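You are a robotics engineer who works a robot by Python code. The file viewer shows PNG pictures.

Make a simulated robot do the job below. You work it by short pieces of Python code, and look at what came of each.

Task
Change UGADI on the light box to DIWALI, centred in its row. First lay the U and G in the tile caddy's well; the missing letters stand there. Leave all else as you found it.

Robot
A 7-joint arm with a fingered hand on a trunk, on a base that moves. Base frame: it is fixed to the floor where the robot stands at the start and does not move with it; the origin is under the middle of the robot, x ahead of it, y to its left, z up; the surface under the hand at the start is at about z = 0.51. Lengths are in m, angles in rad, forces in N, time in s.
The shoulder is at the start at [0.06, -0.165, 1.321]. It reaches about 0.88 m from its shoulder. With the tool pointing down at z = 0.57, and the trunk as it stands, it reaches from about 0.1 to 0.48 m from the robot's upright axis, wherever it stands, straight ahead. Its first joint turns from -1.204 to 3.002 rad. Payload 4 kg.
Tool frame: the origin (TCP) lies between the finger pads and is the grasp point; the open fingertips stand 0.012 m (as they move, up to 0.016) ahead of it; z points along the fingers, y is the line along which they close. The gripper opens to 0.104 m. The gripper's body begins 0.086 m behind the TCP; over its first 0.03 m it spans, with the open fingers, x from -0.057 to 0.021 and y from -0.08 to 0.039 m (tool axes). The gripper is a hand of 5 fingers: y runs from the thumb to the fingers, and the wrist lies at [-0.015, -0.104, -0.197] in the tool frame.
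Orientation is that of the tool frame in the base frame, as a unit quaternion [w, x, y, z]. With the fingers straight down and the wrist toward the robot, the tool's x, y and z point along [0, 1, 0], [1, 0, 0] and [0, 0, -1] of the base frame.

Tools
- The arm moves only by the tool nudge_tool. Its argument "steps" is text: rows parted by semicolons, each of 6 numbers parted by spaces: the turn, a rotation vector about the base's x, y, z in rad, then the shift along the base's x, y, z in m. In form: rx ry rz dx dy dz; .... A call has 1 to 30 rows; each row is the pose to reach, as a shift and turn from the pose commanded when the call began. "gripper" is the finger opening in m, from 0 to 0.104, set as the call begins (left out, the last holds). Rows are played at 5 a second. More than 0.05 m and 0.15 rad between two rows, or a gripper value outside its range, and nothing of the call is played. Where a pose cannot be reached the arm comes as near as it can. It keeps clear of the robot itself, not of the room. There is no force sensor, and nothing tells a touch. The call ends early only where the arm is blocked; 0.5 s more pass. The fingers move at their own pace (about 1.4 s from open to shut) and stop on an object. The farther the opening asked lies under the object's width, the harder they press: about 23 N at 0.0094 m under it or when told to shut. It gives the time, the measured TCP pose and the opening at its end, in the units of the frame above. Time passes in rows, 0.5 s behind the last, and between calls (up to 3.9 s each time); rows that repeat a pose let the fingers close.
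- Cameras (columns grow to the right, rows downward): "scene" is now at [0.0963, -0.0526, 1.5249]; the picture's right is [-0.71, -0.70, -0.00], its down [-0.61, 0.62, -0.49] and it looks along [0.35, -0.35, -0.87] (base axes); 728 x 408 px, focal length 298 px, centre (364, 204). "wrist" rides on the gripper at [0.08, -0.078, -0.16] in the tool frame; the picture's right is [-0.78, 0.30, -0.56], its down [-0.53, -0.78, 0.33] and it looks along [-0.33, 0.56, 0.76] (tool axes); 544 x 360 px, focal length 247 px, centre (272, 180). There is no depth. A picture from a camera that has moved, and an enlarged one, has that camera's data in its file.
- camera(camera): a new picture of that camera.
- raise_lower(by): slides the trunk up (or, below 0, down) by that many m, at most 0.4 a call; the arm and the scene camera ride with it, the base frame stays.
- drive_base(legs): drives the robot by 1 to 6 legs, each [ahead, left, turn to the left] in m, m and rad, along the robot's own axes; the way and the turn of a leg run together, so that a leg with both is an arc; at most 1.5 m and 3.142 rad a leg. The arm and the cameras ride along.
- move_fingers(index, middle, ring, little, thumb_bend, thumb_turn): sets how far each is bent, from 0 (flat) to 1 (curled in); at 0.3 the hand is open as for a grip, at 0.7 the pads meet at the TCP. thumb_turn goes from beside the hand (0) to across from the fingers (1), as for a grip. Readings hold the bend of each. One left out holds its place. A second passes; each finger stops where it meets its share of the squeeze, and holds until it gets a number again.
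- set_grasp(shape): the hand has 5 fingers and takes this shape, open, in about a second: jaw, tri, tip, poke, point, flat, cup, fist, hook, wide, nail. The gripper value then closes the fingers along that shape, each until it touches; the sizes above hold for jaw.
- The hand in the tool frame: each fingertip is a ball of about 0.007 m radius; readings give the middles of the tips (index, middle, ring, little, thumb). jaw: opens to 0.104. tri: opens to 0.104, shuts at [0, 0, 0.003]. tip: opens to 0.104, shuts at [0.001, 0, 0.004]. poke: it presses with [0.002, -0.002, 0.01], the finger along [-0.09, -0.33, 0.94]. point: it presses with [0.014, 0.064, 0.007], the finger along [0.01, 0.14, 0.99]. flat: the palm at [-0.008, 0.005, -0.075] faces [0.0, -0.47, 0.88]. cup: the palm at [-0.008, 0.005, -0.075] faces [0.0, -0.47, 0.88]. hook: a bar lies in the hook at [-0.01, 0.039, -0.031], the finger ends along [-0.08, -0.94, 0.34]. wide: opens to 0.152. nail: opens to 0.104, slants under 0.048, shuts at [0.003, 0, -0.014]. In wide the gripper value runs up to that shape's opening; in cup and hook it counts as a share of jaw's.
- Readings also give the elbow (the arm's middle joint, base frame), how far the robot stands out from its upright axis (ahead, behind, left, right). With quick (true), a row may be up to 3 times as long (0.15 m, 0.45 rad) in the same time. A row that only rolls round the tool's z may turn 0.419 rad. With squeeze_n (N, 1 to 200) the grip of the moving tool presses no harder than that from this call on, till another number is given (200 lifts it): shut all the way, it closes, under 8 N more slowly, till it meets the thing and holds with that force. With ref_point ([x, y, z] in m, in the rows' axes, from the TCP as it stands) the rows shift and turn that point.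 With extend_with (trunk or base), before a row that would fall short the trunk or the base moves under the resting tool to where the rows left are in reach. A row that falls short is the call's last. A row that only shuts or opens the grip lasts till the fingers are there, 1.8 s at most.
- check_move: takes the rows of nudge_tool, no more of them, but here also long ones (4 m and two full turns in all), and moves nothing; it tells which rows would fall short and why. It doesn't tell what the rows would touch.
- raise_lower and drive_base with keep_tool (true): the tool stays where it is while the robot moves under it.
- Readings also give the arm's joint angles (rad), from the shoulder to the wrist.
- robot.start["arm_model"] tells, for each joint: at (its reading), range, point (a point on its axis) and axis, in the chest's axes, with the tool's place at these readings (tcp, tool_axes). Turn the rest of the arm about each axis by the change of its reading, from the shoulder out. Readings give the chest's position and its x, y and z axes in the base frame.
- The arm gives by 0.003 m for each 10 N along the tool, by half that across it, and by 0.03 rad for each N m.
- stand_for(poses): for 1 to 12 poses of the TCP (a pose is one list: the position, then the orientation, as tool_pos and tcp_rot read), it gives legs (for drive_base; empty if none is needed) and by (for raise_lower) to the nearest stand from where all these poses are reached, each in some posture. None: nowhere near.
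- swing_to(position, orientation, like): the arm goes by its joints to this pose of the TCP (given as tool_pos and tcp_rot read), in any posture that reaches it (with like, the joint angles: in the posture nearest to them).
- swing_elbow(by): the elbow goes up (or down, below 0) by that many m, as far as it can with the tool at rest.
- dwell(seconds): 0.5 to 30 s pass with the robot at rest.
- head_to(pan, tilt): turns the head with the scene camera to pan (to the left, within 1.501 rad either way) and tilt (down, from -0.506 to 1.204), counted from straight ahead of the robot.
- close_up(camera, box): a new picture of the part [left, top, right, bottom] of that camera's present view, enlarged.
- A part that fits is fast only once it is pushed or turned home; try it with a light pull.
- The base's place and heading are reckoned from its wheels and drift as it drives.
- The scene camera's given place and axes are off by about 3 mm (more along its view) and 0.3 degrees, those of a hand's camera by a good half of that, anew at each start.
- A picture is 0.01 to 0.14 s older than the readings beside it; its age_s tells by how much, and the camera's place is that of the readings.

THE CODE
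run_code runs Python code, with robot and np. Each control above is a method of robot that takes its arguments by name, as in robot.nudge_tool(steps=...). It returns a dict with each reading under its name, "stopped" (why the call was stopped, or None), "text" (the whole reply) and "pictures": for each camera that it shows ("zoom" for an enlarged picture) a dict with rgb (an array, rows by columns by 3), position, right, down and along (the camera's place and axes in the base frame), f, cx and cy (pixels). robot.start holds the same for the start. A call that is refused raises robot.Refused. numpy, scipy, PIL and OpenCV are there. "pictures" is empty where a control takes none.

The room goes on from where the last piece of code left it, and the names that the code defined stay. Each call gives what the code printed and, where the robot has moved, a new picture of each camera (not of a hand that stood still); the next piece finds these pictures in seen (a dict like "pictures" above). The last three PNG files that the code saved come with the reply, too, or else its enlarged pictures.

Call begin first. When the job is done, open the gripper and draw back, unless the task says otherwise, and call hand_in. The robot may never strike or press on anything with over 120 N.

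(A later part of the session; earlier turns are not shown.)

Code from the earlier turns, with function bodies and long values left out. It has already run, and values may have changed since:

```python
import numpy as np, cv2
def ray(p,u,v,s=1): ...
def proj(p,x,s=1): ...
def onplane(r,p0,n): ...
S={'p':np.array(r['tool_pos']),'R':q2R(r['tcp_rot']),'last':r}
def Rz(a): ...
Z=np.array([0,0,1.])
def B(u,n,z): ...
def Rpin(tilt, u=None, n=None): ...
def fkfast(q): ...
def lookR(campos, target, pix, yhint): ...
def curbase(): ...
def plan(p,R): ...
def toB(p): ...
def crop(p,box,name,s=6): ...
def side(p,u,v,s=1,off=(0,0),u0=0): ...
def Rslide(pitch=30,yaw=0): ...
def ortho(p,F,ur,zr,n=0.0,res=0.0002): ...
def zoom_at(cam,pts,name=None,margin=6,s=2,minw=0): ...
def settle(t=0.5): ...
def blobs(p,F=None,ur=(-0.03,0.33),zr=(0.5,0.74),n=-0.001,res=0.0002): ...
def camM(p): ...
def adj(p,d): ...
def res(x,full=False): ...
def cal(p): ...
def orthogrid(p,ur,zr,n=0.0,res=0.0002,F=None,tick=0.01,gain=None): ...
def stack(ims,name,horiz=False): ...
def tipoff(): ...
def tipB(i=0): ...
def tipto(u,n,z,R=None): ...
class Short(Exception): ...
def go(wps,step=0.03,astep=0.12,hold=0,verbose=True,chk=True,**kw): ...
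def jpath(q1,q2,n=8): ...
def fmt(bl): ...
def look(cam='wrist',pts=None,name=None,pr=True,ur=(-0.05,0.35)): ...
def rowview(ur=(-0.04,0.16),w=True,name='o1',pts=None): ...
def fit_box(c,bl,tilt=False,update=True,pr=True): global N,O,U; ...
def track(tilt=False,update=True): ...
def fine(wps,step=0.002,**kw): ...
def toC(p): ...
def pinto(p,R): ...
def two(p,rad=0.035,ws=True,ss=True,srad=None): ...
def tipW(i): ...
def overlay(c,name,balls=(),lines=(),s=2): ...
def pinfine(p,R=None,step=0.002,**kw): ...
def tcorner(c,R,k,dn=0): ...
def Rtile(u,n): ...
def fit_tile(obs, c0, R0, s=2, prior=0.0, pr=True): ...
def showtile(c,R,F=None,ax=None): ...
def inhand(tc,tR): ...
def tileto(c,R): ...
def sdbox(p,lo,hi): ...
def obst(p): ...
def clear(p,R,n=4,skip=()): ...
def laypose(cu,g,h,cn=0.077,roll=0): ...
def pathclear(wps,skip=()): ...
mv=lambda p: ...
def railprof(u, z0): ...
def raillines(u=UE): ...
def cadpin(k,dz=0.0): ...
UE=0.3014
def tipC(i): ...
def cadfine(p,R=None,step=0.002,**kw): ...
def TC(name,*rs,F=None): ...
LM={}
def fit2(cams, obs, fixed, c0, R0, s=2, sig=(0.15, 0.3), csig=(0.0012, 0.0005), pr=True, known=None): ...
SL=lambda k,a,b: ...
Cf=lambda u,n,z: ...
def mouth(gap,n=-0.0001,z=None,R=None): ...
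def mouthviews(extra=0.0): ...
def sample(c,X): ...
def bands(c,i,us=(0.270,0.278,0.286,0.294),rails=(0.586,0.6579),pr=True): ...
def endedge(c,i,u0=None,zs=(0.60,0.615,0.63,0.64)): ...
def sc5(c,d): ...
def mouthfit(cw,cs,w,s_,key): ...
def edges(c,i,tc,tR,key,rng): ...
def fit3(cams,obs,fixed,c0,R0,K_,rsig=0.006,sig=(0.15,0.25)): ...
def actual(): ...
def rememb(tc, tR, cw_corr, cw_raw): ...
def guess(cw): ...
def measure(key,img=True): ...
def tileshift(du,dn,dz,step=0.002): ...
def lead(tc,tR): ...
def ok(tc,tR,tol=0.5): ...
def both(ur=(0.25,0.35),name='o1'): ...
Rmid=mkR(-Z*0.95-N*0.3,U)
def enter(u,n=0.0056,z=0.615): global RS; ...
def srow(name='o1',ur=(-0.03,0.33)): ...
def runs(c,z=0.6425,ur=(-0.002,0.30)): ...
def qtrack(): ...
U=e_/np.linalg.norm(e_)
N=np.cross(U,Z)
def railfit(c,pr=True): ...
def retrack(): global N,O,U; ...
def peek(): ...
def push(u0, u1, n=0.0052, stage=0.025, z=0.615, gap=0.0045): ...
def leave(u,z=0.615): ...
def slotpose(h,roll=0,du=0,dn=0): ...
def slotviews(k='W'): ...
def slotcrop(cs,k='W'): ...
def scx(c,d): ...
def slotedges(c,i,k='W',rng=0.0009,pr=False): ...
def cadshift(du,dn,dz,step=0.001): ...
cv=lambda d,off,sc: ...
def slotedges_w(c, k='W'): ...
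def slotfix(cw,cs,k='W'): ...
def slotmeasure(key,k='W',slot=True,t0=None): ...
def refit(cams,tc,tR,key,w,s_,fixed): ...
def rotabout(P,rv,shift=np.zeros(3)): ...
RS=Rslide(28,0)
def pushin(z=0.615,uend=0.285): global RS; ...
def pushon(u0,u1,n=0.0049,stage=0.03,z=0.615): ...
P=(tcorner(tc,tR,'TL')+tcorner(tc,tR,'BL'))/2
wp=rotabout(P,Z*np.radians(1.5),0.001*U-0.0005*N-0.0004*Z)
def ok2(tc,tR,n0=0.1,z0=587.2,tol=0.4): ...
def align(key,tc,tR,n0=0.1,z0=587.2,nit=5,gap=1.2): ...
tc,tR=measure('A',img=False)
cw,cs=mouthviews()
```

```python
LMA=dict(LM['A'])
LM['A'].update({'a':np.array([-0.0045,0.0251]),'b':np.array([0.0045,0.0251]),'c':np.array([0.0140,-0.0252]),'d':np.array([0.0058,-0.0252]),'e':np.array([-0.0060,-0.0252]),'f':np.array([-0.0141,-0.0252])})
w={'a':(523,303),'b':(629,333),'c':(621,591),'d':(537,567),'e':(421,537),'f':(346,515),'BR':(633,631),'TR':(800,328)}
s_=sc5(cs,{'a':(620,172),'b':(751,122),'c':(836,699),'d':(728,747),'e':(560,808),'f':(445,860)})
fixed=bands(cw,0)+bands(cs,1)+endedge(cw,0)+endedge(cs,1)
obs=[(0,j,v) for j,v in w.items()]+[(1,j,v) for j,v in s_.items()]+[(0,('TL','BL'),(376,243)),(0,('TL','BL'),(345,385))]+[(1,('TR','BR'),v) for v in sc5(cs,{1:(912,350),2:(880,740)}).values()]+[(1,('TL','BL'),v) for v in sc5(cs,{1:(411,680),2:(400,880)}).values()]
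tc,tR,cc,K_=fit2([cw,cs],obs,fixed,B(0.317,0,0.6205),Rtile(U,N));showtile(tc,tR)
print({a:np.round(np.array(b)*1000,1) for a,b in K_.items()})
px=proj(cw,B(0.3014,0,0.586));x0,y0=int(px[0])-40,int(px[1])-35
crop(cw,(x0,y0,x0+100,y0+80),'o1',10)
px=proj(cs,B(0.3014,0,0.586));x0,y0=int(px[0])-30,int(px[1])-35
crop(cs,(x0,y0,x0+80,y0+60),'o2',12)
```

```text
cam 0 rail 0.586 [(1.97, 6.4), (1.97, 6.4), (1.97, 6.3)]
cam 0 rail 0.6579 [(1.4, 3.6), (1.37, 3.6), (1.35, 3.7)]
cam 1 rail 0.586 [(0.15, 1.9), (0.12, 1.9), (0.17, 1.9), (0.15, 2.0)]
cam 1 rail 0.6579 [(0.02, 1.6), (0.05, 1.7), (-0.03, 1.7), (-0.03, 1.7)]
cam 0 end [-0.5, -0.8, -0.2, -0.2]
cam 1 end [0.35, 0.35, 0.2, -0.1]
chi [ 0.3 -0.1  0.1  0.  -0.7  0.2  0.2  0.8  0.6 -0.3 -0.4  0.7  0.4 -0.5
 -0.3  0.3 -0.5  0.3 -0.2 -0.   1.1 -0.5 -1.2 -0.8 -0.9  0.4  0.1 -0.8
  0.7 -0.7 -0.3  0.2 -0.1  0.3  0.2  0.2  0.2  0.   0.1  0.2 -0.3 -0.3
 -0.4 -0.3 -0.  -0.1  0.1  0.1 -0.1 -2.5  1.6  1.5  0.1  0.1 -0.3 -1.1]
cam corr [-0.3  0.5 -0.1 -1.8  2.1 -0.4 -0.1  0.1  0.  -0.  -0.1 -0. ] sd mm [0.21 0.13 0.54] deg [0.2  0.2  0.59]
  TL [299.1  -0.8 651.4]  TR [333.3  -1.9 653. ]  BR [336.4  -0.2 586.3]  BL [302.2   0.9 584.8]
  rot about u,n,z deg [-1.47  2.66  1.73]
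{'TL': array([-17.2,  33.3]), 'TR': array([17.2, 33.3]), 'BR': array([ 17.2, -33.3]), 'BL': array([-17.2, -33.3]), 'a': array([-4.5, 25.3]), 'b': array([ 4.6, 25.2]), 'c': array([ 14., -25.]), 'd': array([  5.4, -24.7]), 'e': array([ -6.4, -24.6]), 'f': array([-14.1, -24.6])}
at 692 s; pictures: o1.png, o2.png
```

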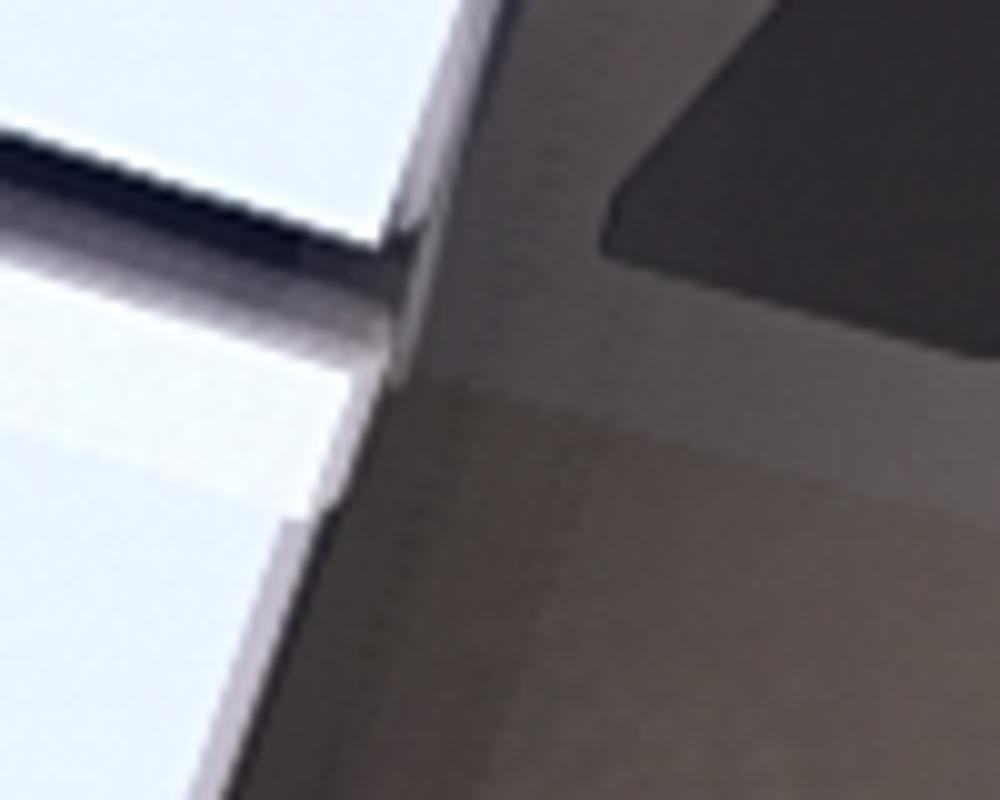

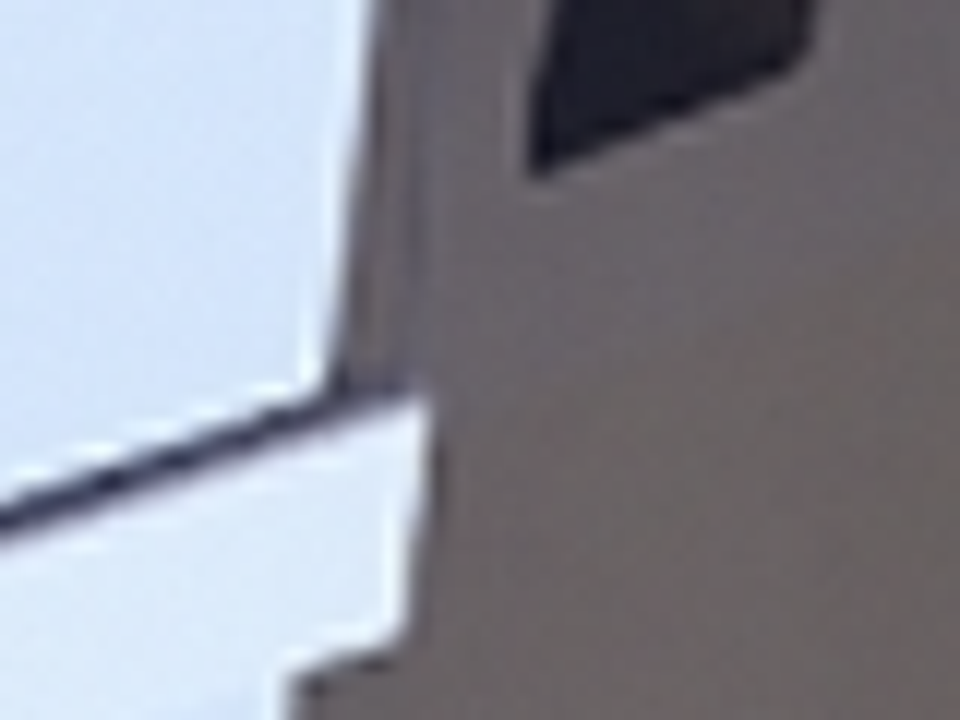

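```python
px=proj(cw,B(0.3014,0,0.586));x0,y0=int(px[0])-40,int(px[1])-35
for nm,p_ in (('BL',(398,385)),('floor back',(382,250)),('lip front top',(375,368)),('lip front bottom',(315,520))):
    q=((p_[0]/10+x0)*2,(p_[1]/10+y0)*2)
    print(nm,[tuple((toB(onplane(ray(cc[0],*q,2),B(0,0,z),Z))*1000).round(1)) for z in (0.580,0.584,0.586,0.5885)])
print(toB(cc[0]['position']),toB(cc[1]['position']))
```

```text
BL [(np.float64(302.1), np.float64(-1.0), np.float64(580.0)), (np.float64(302.1), np.float64(0.6), np.float64(584.0)), (np.float64(302.1), np.float64(1.4), np.float64(586.0)), (np.float64(302.1), np.float64(2.3), np.float64(588.5))]
floor back [(np.float64(300.8), np.float64(-3.6), np.float64(580.0)), (np.float64(300.8), np.float64(-2.0), np.float64(584.0)), (np.float64(300.9), np.float64(-1.2), np.float64(586.0)), (np.float64(300.9), np.float64(-0.2), np.float64(588.5))]
lip front top [(np.float64(301.5), np.float64(-1.1), np.float64(580.0)), (np.float64(301.5), np.float64(0.4), np.float64(584.0)), (np.float64(301.5), np.float64(1.2), np.float64(586.0)), (np.float64(301.5), np.float64(2.1), np.float64(588.5))]
lip front bottom [(np.float64(301.4), np.float64(2.3), np.float64(580.0)), (np.float64(301.4), np.float64(3.7), np.float64(584.0)), (np.float64(301.4), np.float64(4.5), np.float64(586.0)), (np.float64(301.4), np.float64(5.4), np.float64(588.5))]
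[0.3018 0.0896 0.8147] [-0.0774  0.541   1.2242]
at 692 s; pictures: none, as the robot has not moved
```

```python
rememb(tc,tR,cc[0],None)
P=tcorner(tc,tR,'TL')
wp=rotabout(P,U*np.radians(1.3),0.0012*U+0.0004*N+0.0022*Z)
go([wp],step=0.0007,astep=0.008,verbose=False);settle(0.7)
tc,tR=measure('A');print(tipB(0),tipB(4))
def blcrop(cw):
    px=proj(cw,B(0.3014,0,0.586));x0,y0=int(px[0])-40,int(px[1])-35
    crop(cw,(x0,y0,x0+100,y0+80),'o2',10);return x0,y0
x0,y0=blcrop(S['ccams'][0])
```

```text
nobs 14 14 22 chi rms 1.04 max 3.5
  nobs 14 14 22 chi rms 1.02 max 3.5
  TL [299.3  -0.3 655.1]  TR [333.6  -0.9 656. ]  BR [335.5  -0.7 589.4]  BL [301.2  -0.1 588.4]
  rot about u,n,z deg [-0.17  1.61  1.02]
[329.0059  -5.5402 644.4521] [329.8612   5.7671 644.7061]
at 694 s; pictures: scene, wrist, s1.png, o1.png, o2.png
```

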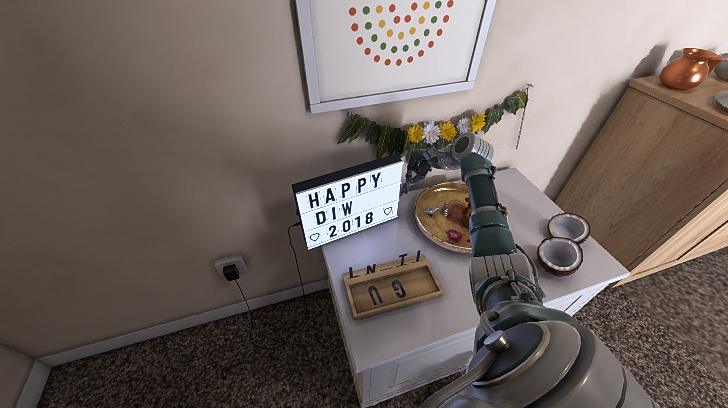

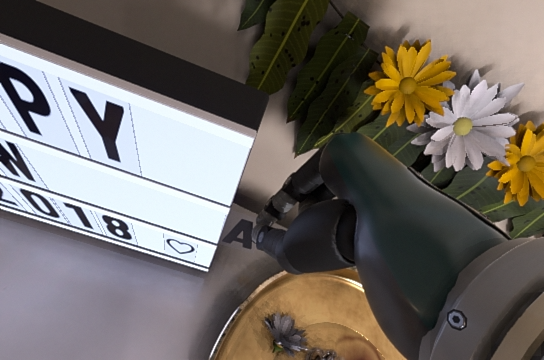

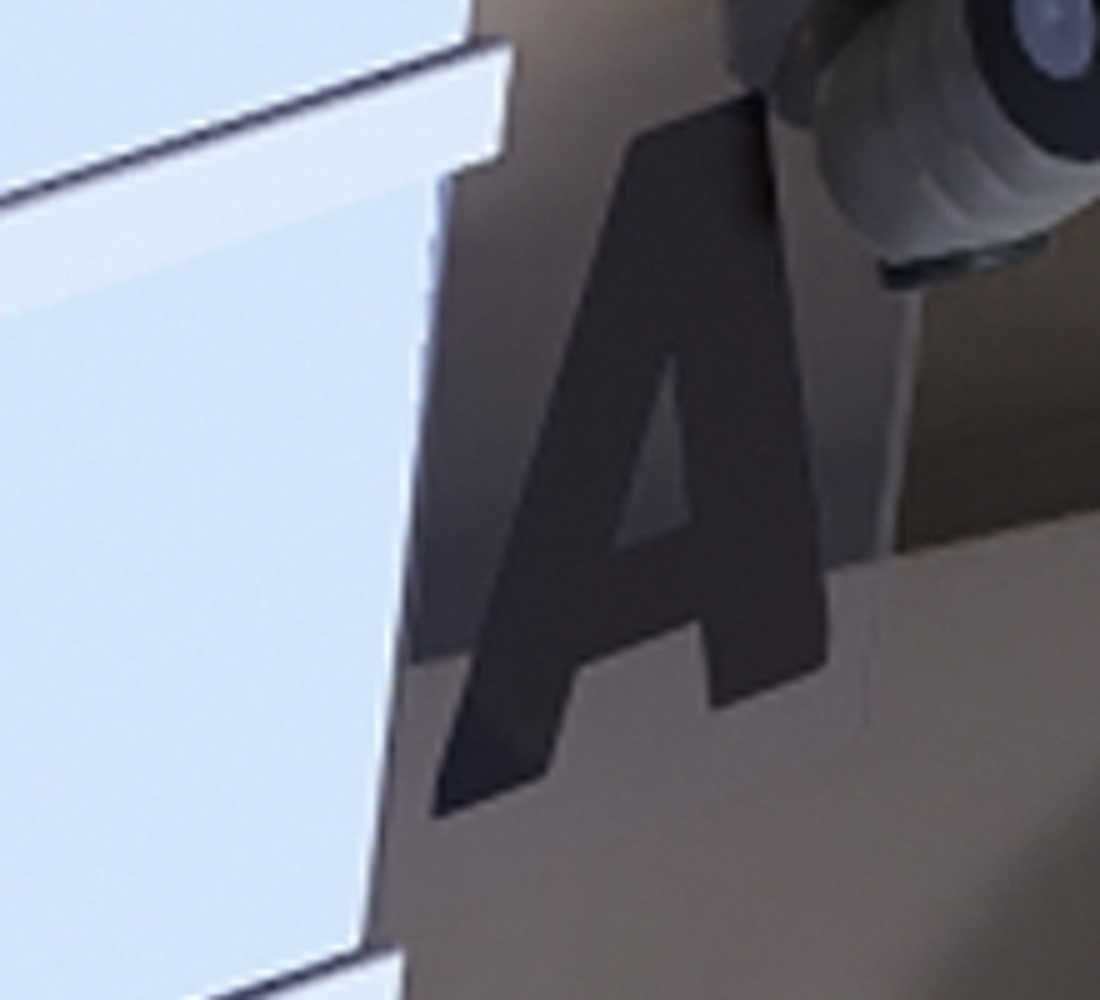

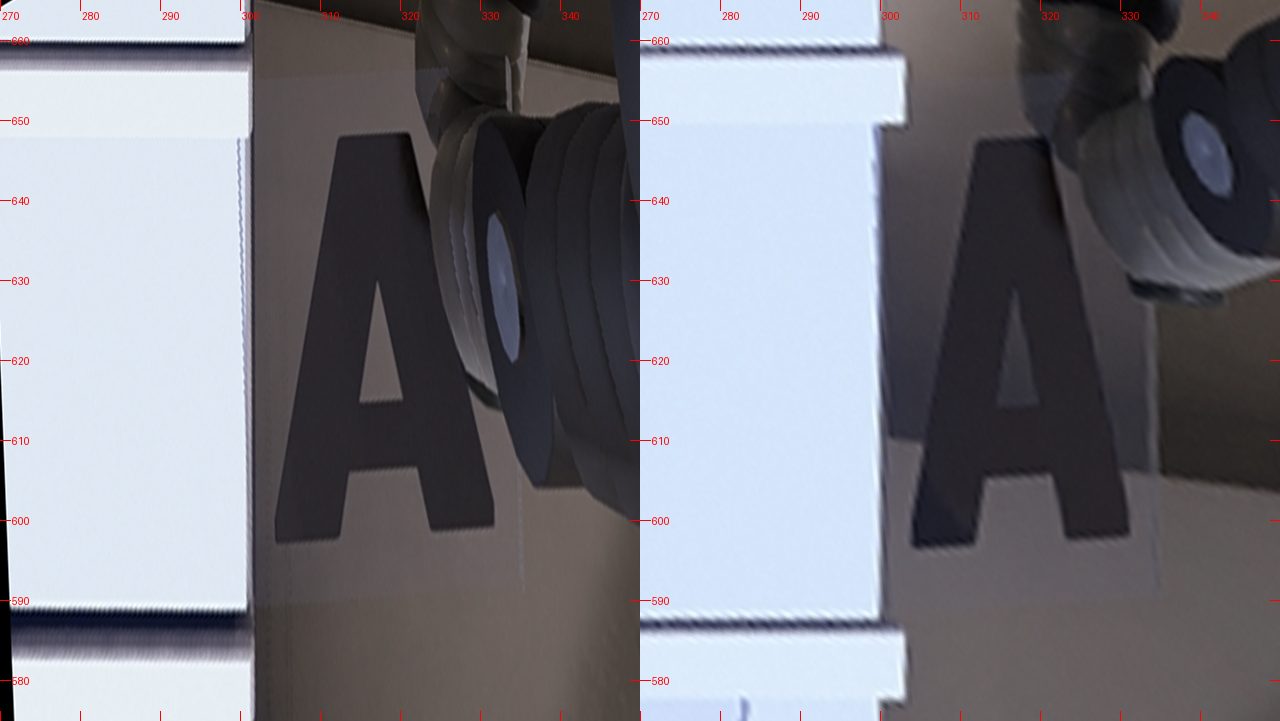

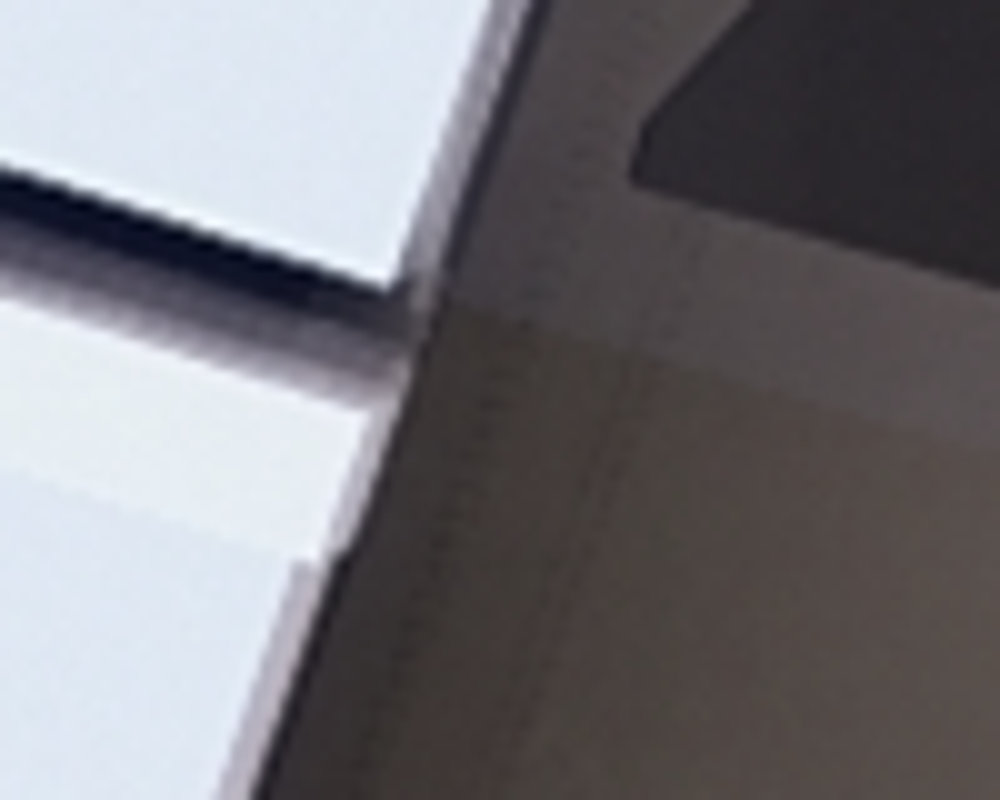

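```python
rememb(tc,tR,S['ccams'][0],None)
P=tcorner(tc,tR,'TL')
wp=rotabout(P,-N*np.radians(1.6),-0.002*U-0.0006*Z)
print((toB(wp[0])-toB(S['p']))*1000)
go([wp],step=0.0007,astep=0.008,verbose=False);settle(0.7)
tc,tR=measure('A');print(tipB(0),tipB(4))
x0,y0=blcrop(S['ccams'][0])
```

```text
[-2.1795 -0.     -1.4618]
  nobs 13 14 22 chi rms 1.67 max 7.6
  nobs 14 14 22 chi rms 1.64 max 7.6
  TL [297.6   0.3 655.2]  TR [331.9  -0.  654.3]  BR [330.2   0.2 587.7]  BL [295.9   0.6 588.5]
  rot about u,n,z deg [-0.19 -1.43  0.61]
[326.9578  -4.574  643.8222] [327.8524   6.731  644.0409]
at 696 s; pictures: scene, wrist, s1.png, o1.png, o2.png
```

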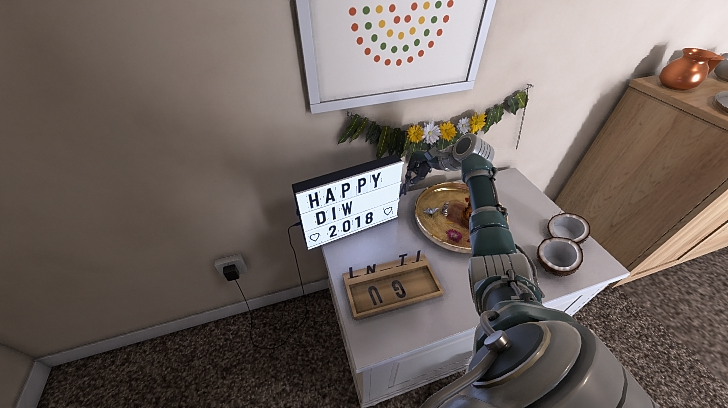

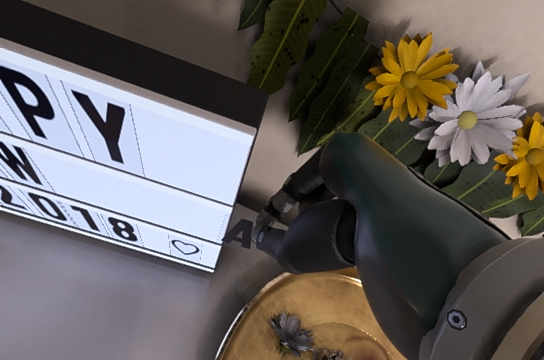

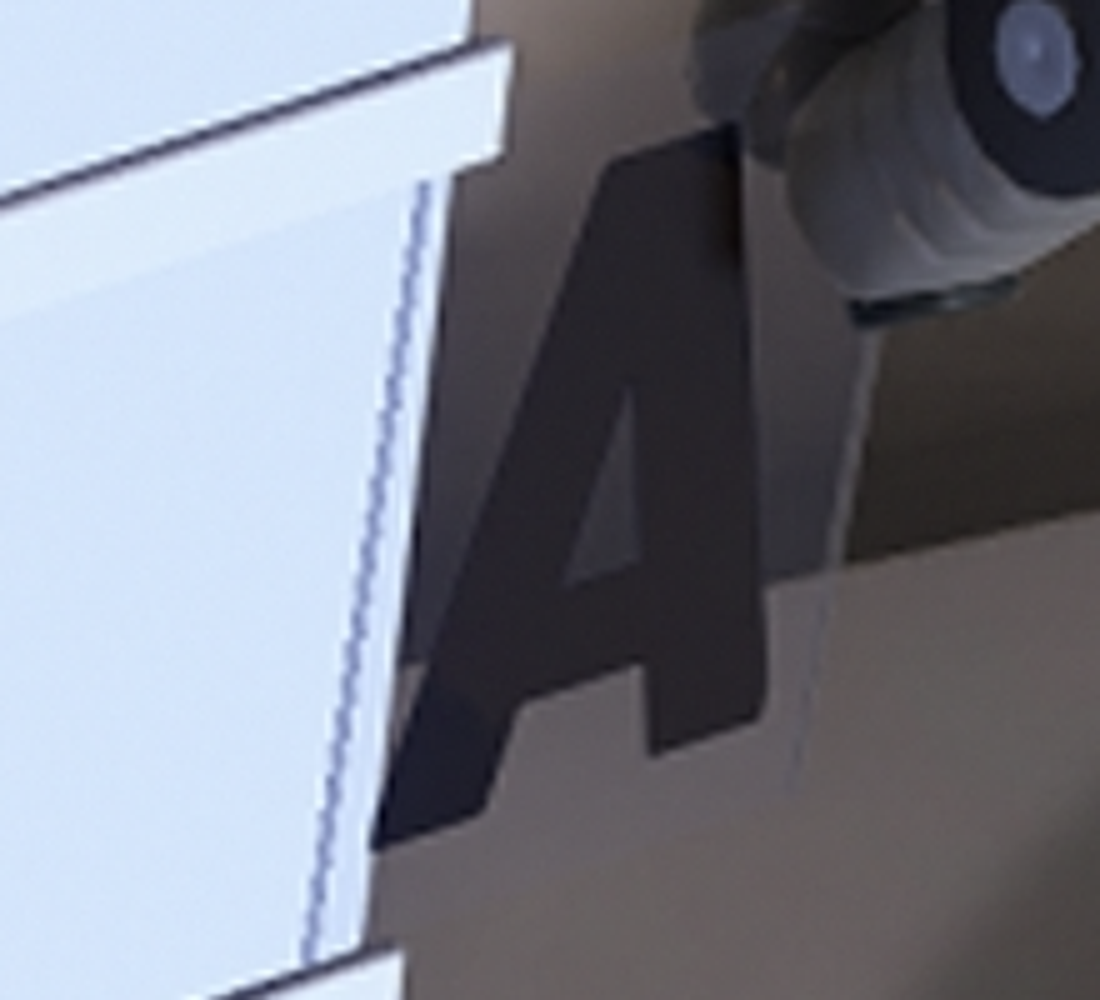

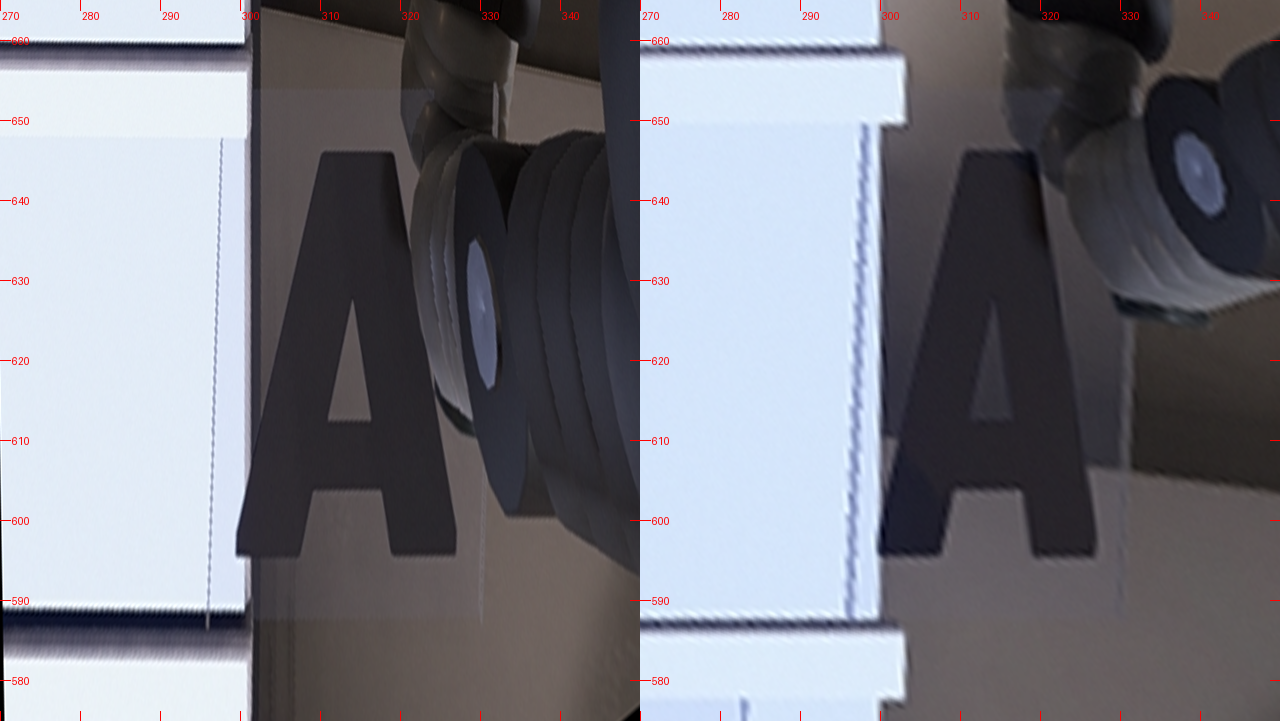

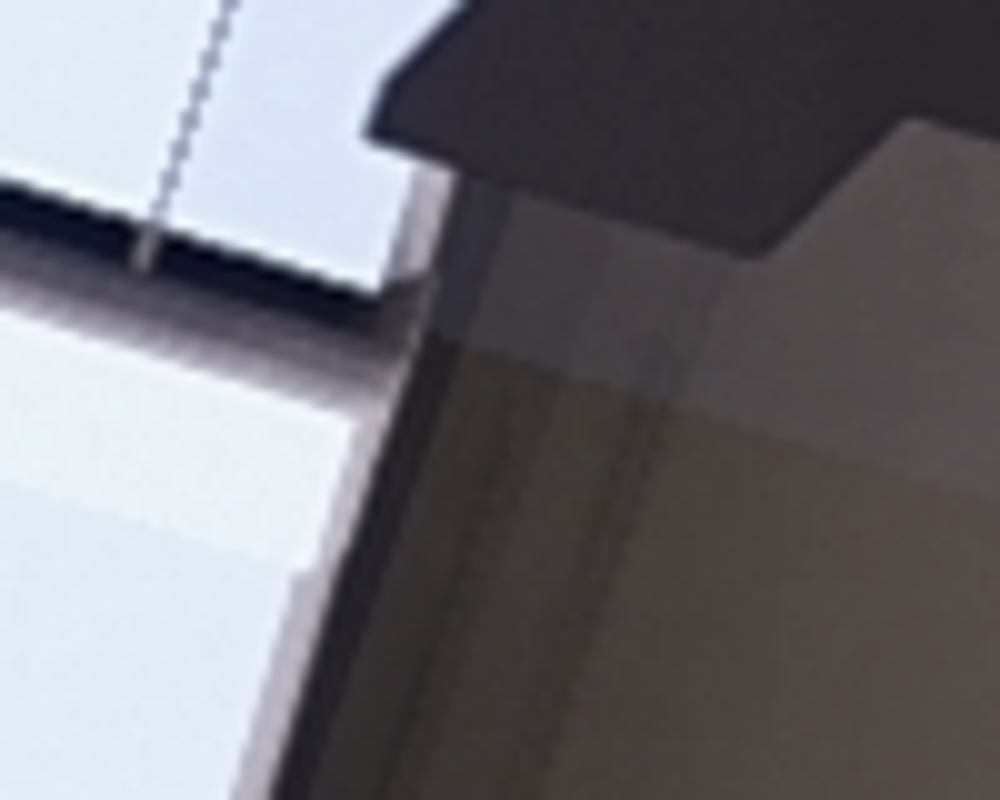

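```python
rememb(tc,tR,S['ccams'][0],None)
P=tcorner(tc,tR,'BL')
wp=rotabout(P,N*np.radians(0.9),-0.004*U-0.0008*Z-0.0002*N)
go([wp],step=0.001,astep=0.008,verbose=False);settle(0.7)
cw,cs=mouthviews();im1=stack([orthogrid(c_,(0.27,0.35),(0.575,0.665),0,0.000125) for c_ in (cw,cs)],'o2',True);print(tipB(0),tipB(4))
tileshift(-(tipB(0)[0]-309.8)/1000,0,0,step=0.001)
cw,cs=mouthviews();stack([orthogrid(c_,(0.27,0.35),(0.575,0.665),0,0.000125) for c_ in (cw,cs)],'o1',True);print(tipB(0),tipB(4))
```

```text
[320.3472  -5.8894 642.1672] [321.2331   5.4152 642.4341]
errB [-0.2 -0.4  0.3]
[310.3263  -5.7162 644.3672] [311.2122   5.5884 644.6341]
at 701 s; pictures: scene, wrist, w1.png, s1.png, o1.png
```

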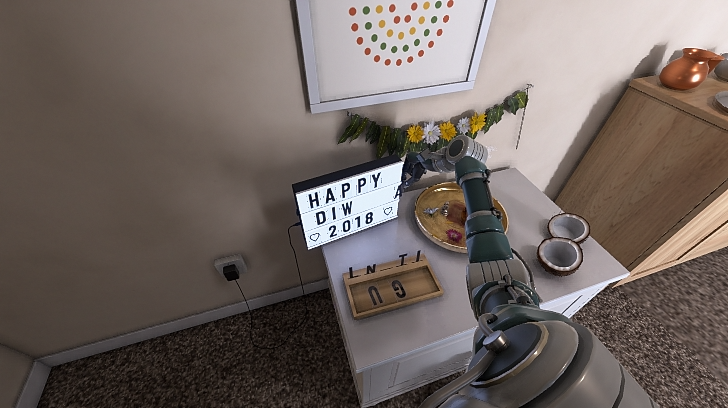

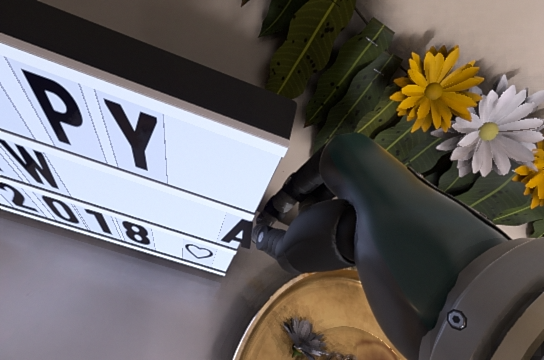

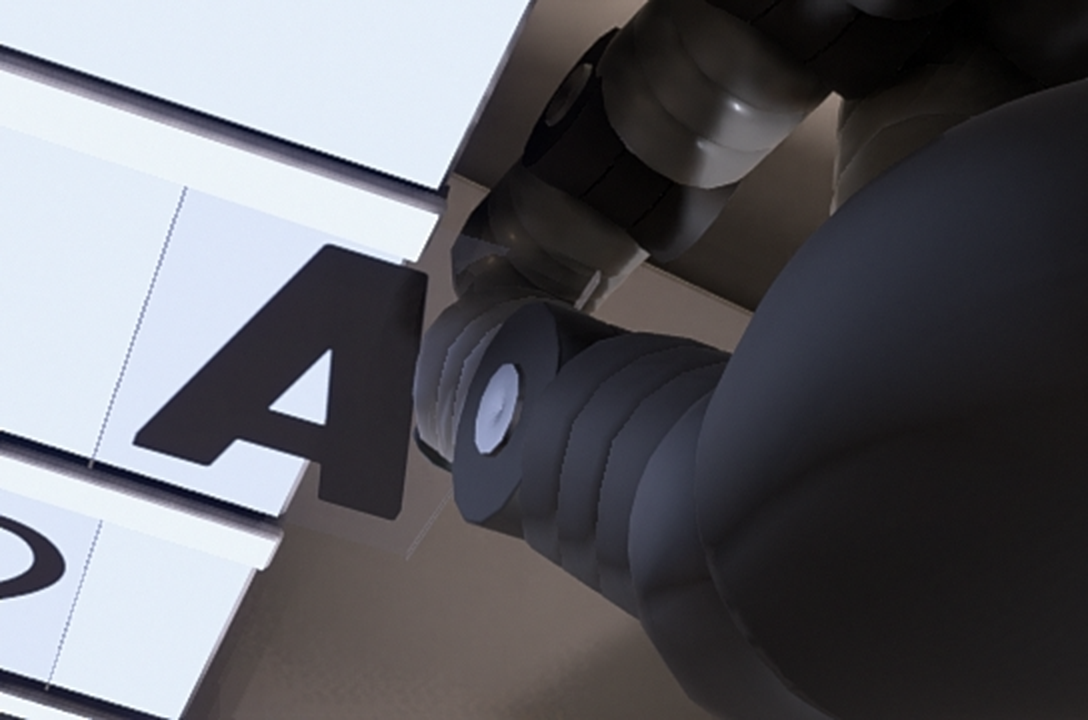

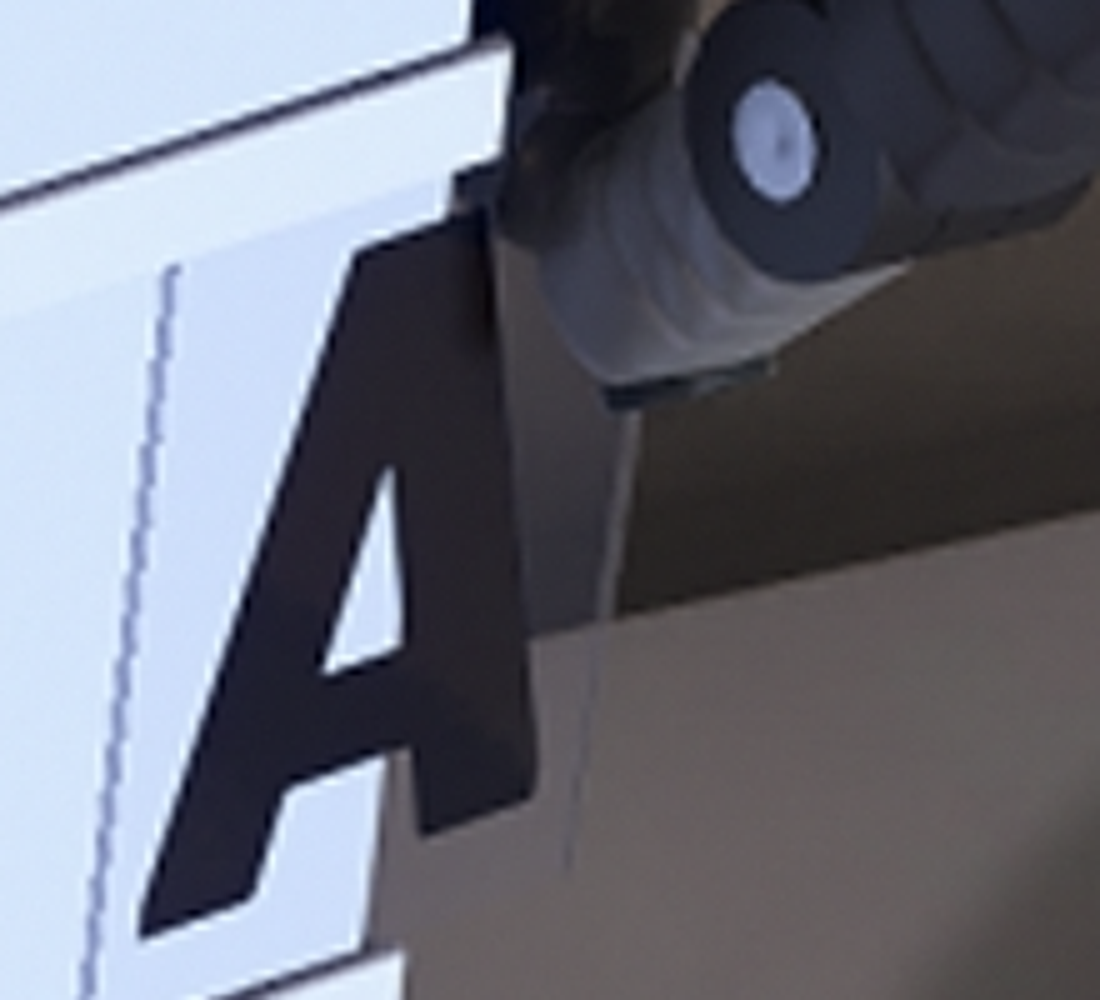

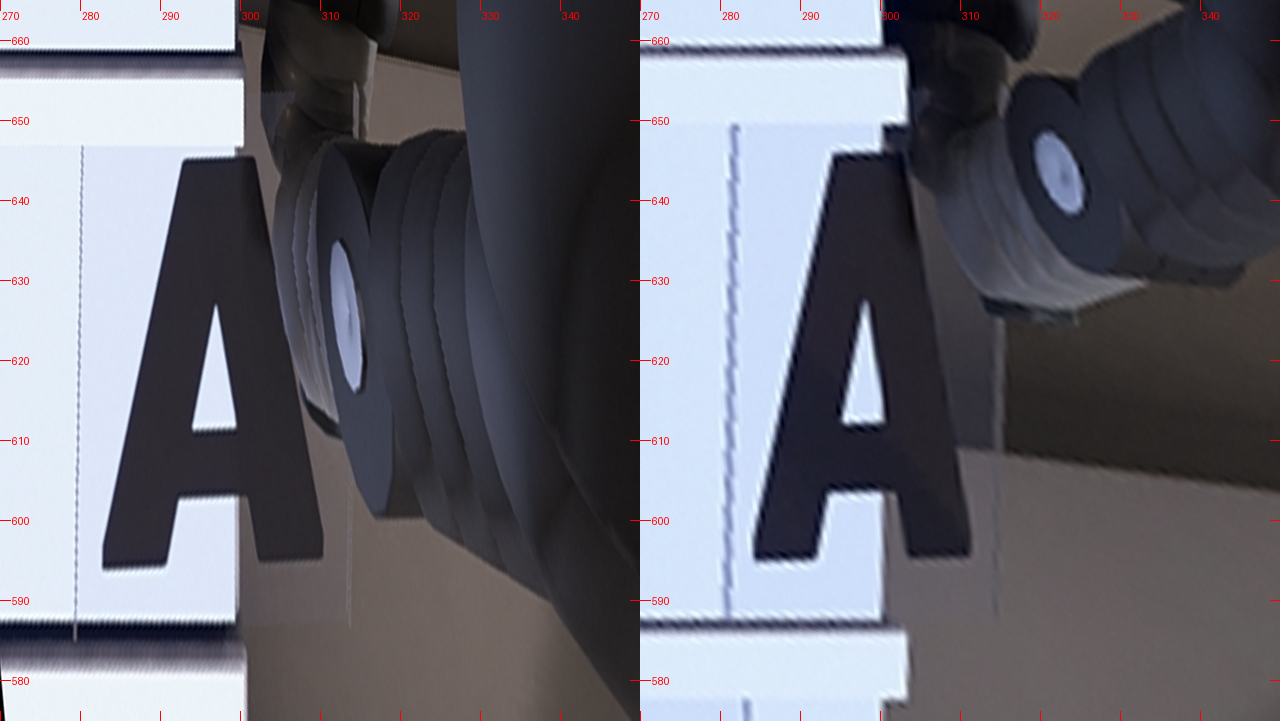

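```python
tileshift(-0.001,0,-0.0004,step=0.001)
r=go([(S['p'],None)],hold=6,gripper=0.010,verbose=False);r=settle(0.8);print(r['finger_gap'],tipB(0),tipB(4))
go([(S['p']+0.025*U,None)],step=0.003,verbose=False);settle()
cw,cs=both();c=retrack();print(runs(c))
```

```text
errB [ 0.3 -0.4 -1.6]
0.0102 [310.7218 -13.2453 642.9176] [310.4304  12.1591 641.0163]
rails: n=42 dnL 0.74 dnR 0.98 rms 0.10 upper-lower 0.19
moved since last L [0.  0.4] R [-0.1  0.4] | total L [ 9.4 -2.8] R [ 5.7 -2. ]
mid (53.5,620.8,983) (91.1,620.8,437) (131.2,620.8,1011)
[(-2.0, 1.3), (40.5, 63.2), (86.9, 95.2), (116.0, 122.6), (128.2, 134.4), (140.1, 146.3), (291.4, 299.9)]
at 709 s; pictures: scene, wrist, o1.png
```

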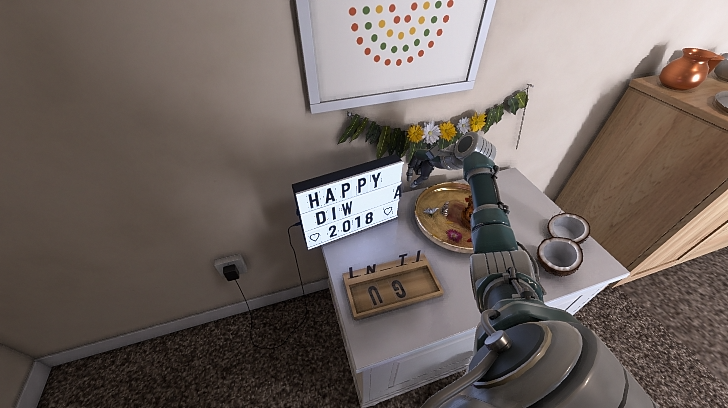

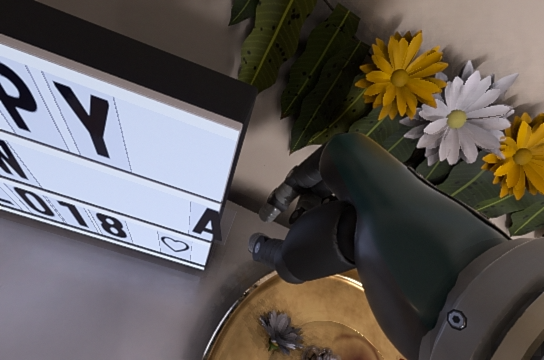

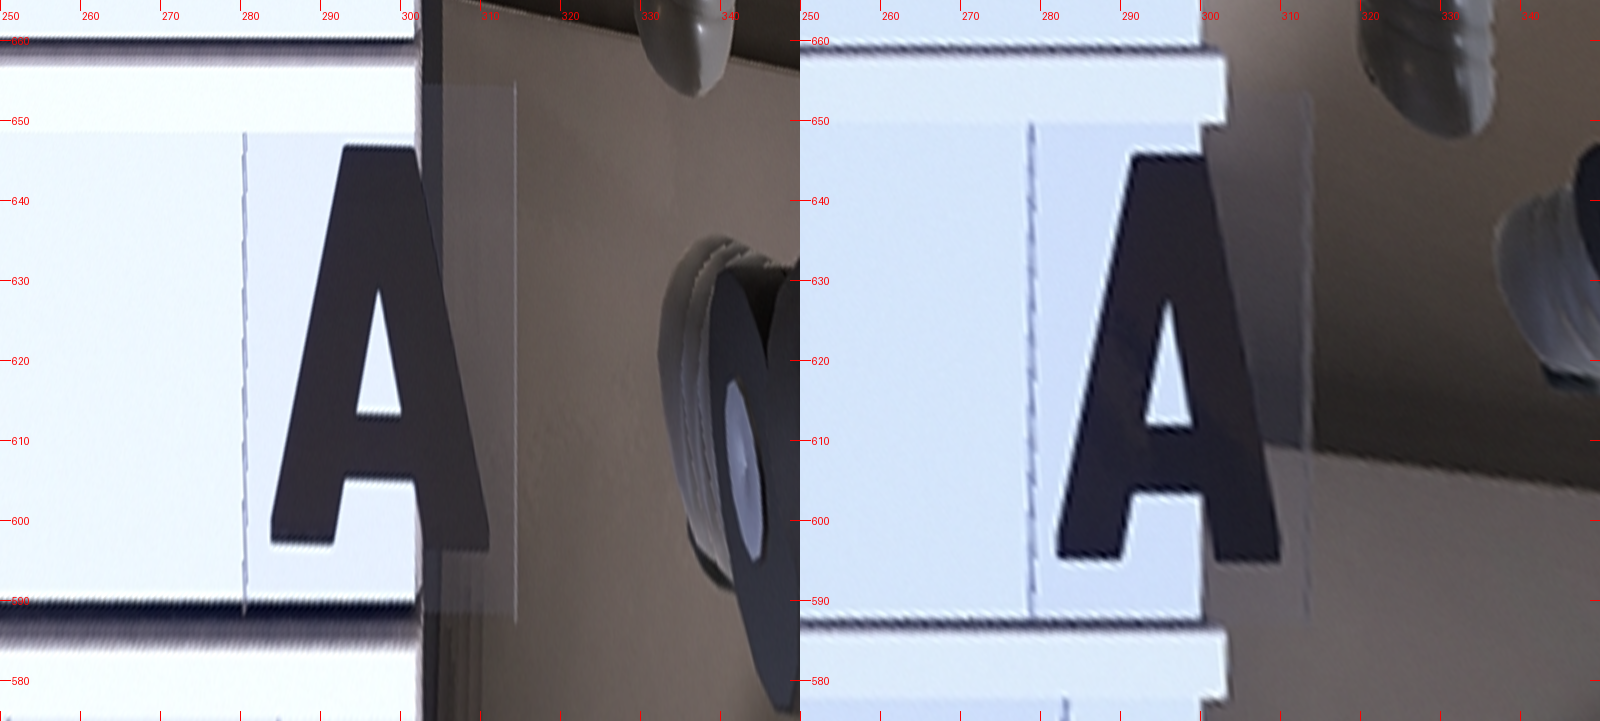

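```python
def topoint():
    global RS
    RS=Rslide(28,0)
    wps=[(S['p']+0.008*U+0.07*N+0.02*Z,S['R']),(B(0.25,0.14,0.72),Rpin(0)),(B(0.14,0.12,0.70),Rz(-0.8)@Rpin(0)),(B(0.11,0.11,0.68),Rmid),tipto(0.16,0.10,0.67)]
    pathclear(wps)
    for i,w_ in enumerate(wps):
        r=go([w_],step=0.015 if i==0 else 0.03,verbose=False)
    print(r['joint angles'],r['elbow'])
    go([(S['p'],None)],hold=1,squeeze_n=20,verbose=False)
    r=robot.set_grasp(shape='point');S['last']=r;r=settle(0.8);print(r['fingertips'][0],r['bend'])
    go([tipto(0.30,0.06,0.63)],verbose=False)
topoint()
pushin()
```

```text
path clear (28.5, 'iTip', 'box')
[-0.138, 0.197, -0.093, 2.025, -0.864, -1.281, 2.377] [0.0245, -0.3677, 0.663]
[0.0142, 0.0632, 0.0] [0.29, 1.0, 1.0, 1.0, 0.98, 0.87]
path clear (-7.1, 'iTip', 'box')
tip [328.1   1.  614.6] [0.0142, 0.0632, 0.0] 0.29 errB [-1.1 -0.5 -0.8]
tip [312.5   1.5 613.4] [0.0142, 0.0632, 0.0] 0.29 errB [-0.3 -0.1 -1.8]
[(213.1, 240.9), (285.1, 294.5)] [0.1 0.3]
tip [288.4   5.2 613.2] [0.0135, 0.0627, 0.0002] 0.29 errB [ 0.7  0.6 -1.3]
[(200.0, 210.9), (262.4, 272.6)] [ 0.3 -3.7]
at 733 s; pictures: scene, wrist, 1577_zoom.png, 1582_zoom.png
```

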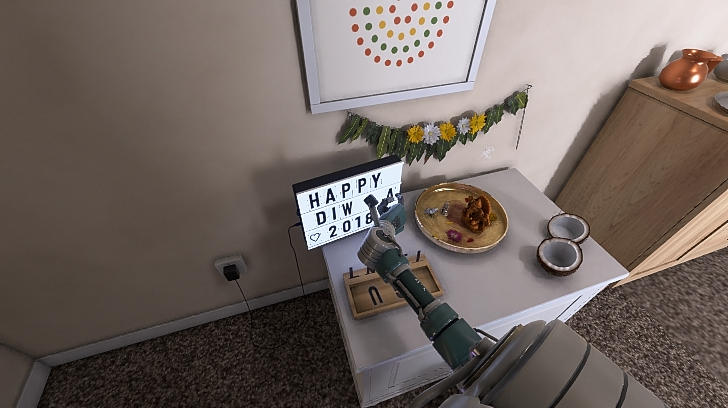

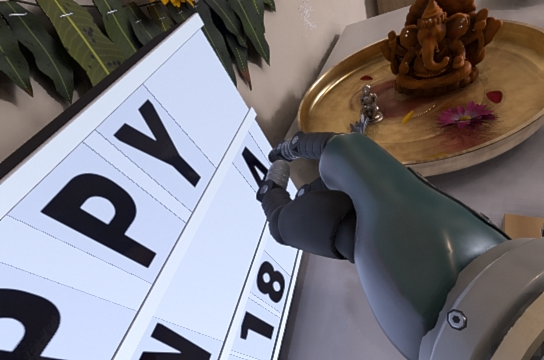

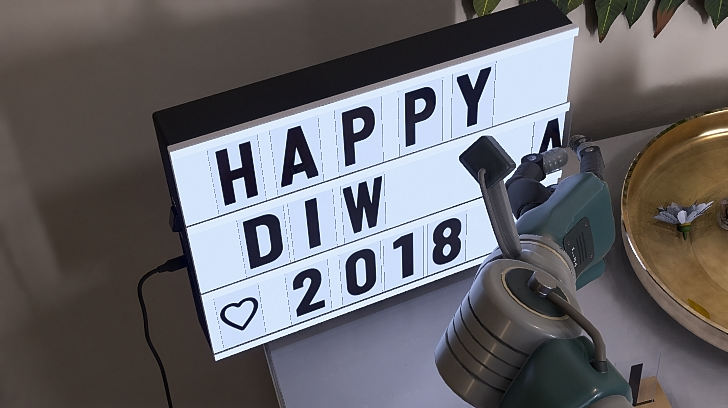

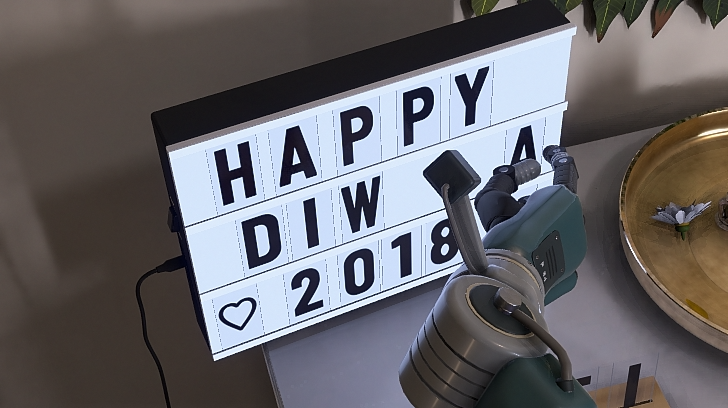

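```python
u=pushon(0.285,0.1885,n=0.0046)
c=retrack();print(runs(c))
```

```text
edge->255.0 errB [ 0.4  1.7 -0.2] box dn here -0.6 lean 0.2 [(256.3, 266.5)]
LOST?
rails: n=38 dnL 0.66 dnR 1.29 rms 0.10 upper-lower 0.18
moved since last L [-0.3  0.1] R [ 0.9 -0.2] | total L [ 9.  -2.7] R [ 6.5 -2.2]
mid (53.7,620.9,983) (91.2,621.0,440) (131.4,620.8,1010) (261.9,620.8,807)
[(-2.0, 1.5), (40.8, 63.4), (87.0, 95.3), (116.2, 122.7), (128.1, 134.6), (140.3, 146.4), (256.9, 267.0)]
at 739 s; pictures: scene, wrist, 1588_zoom.png, 1595_zoom.png
```

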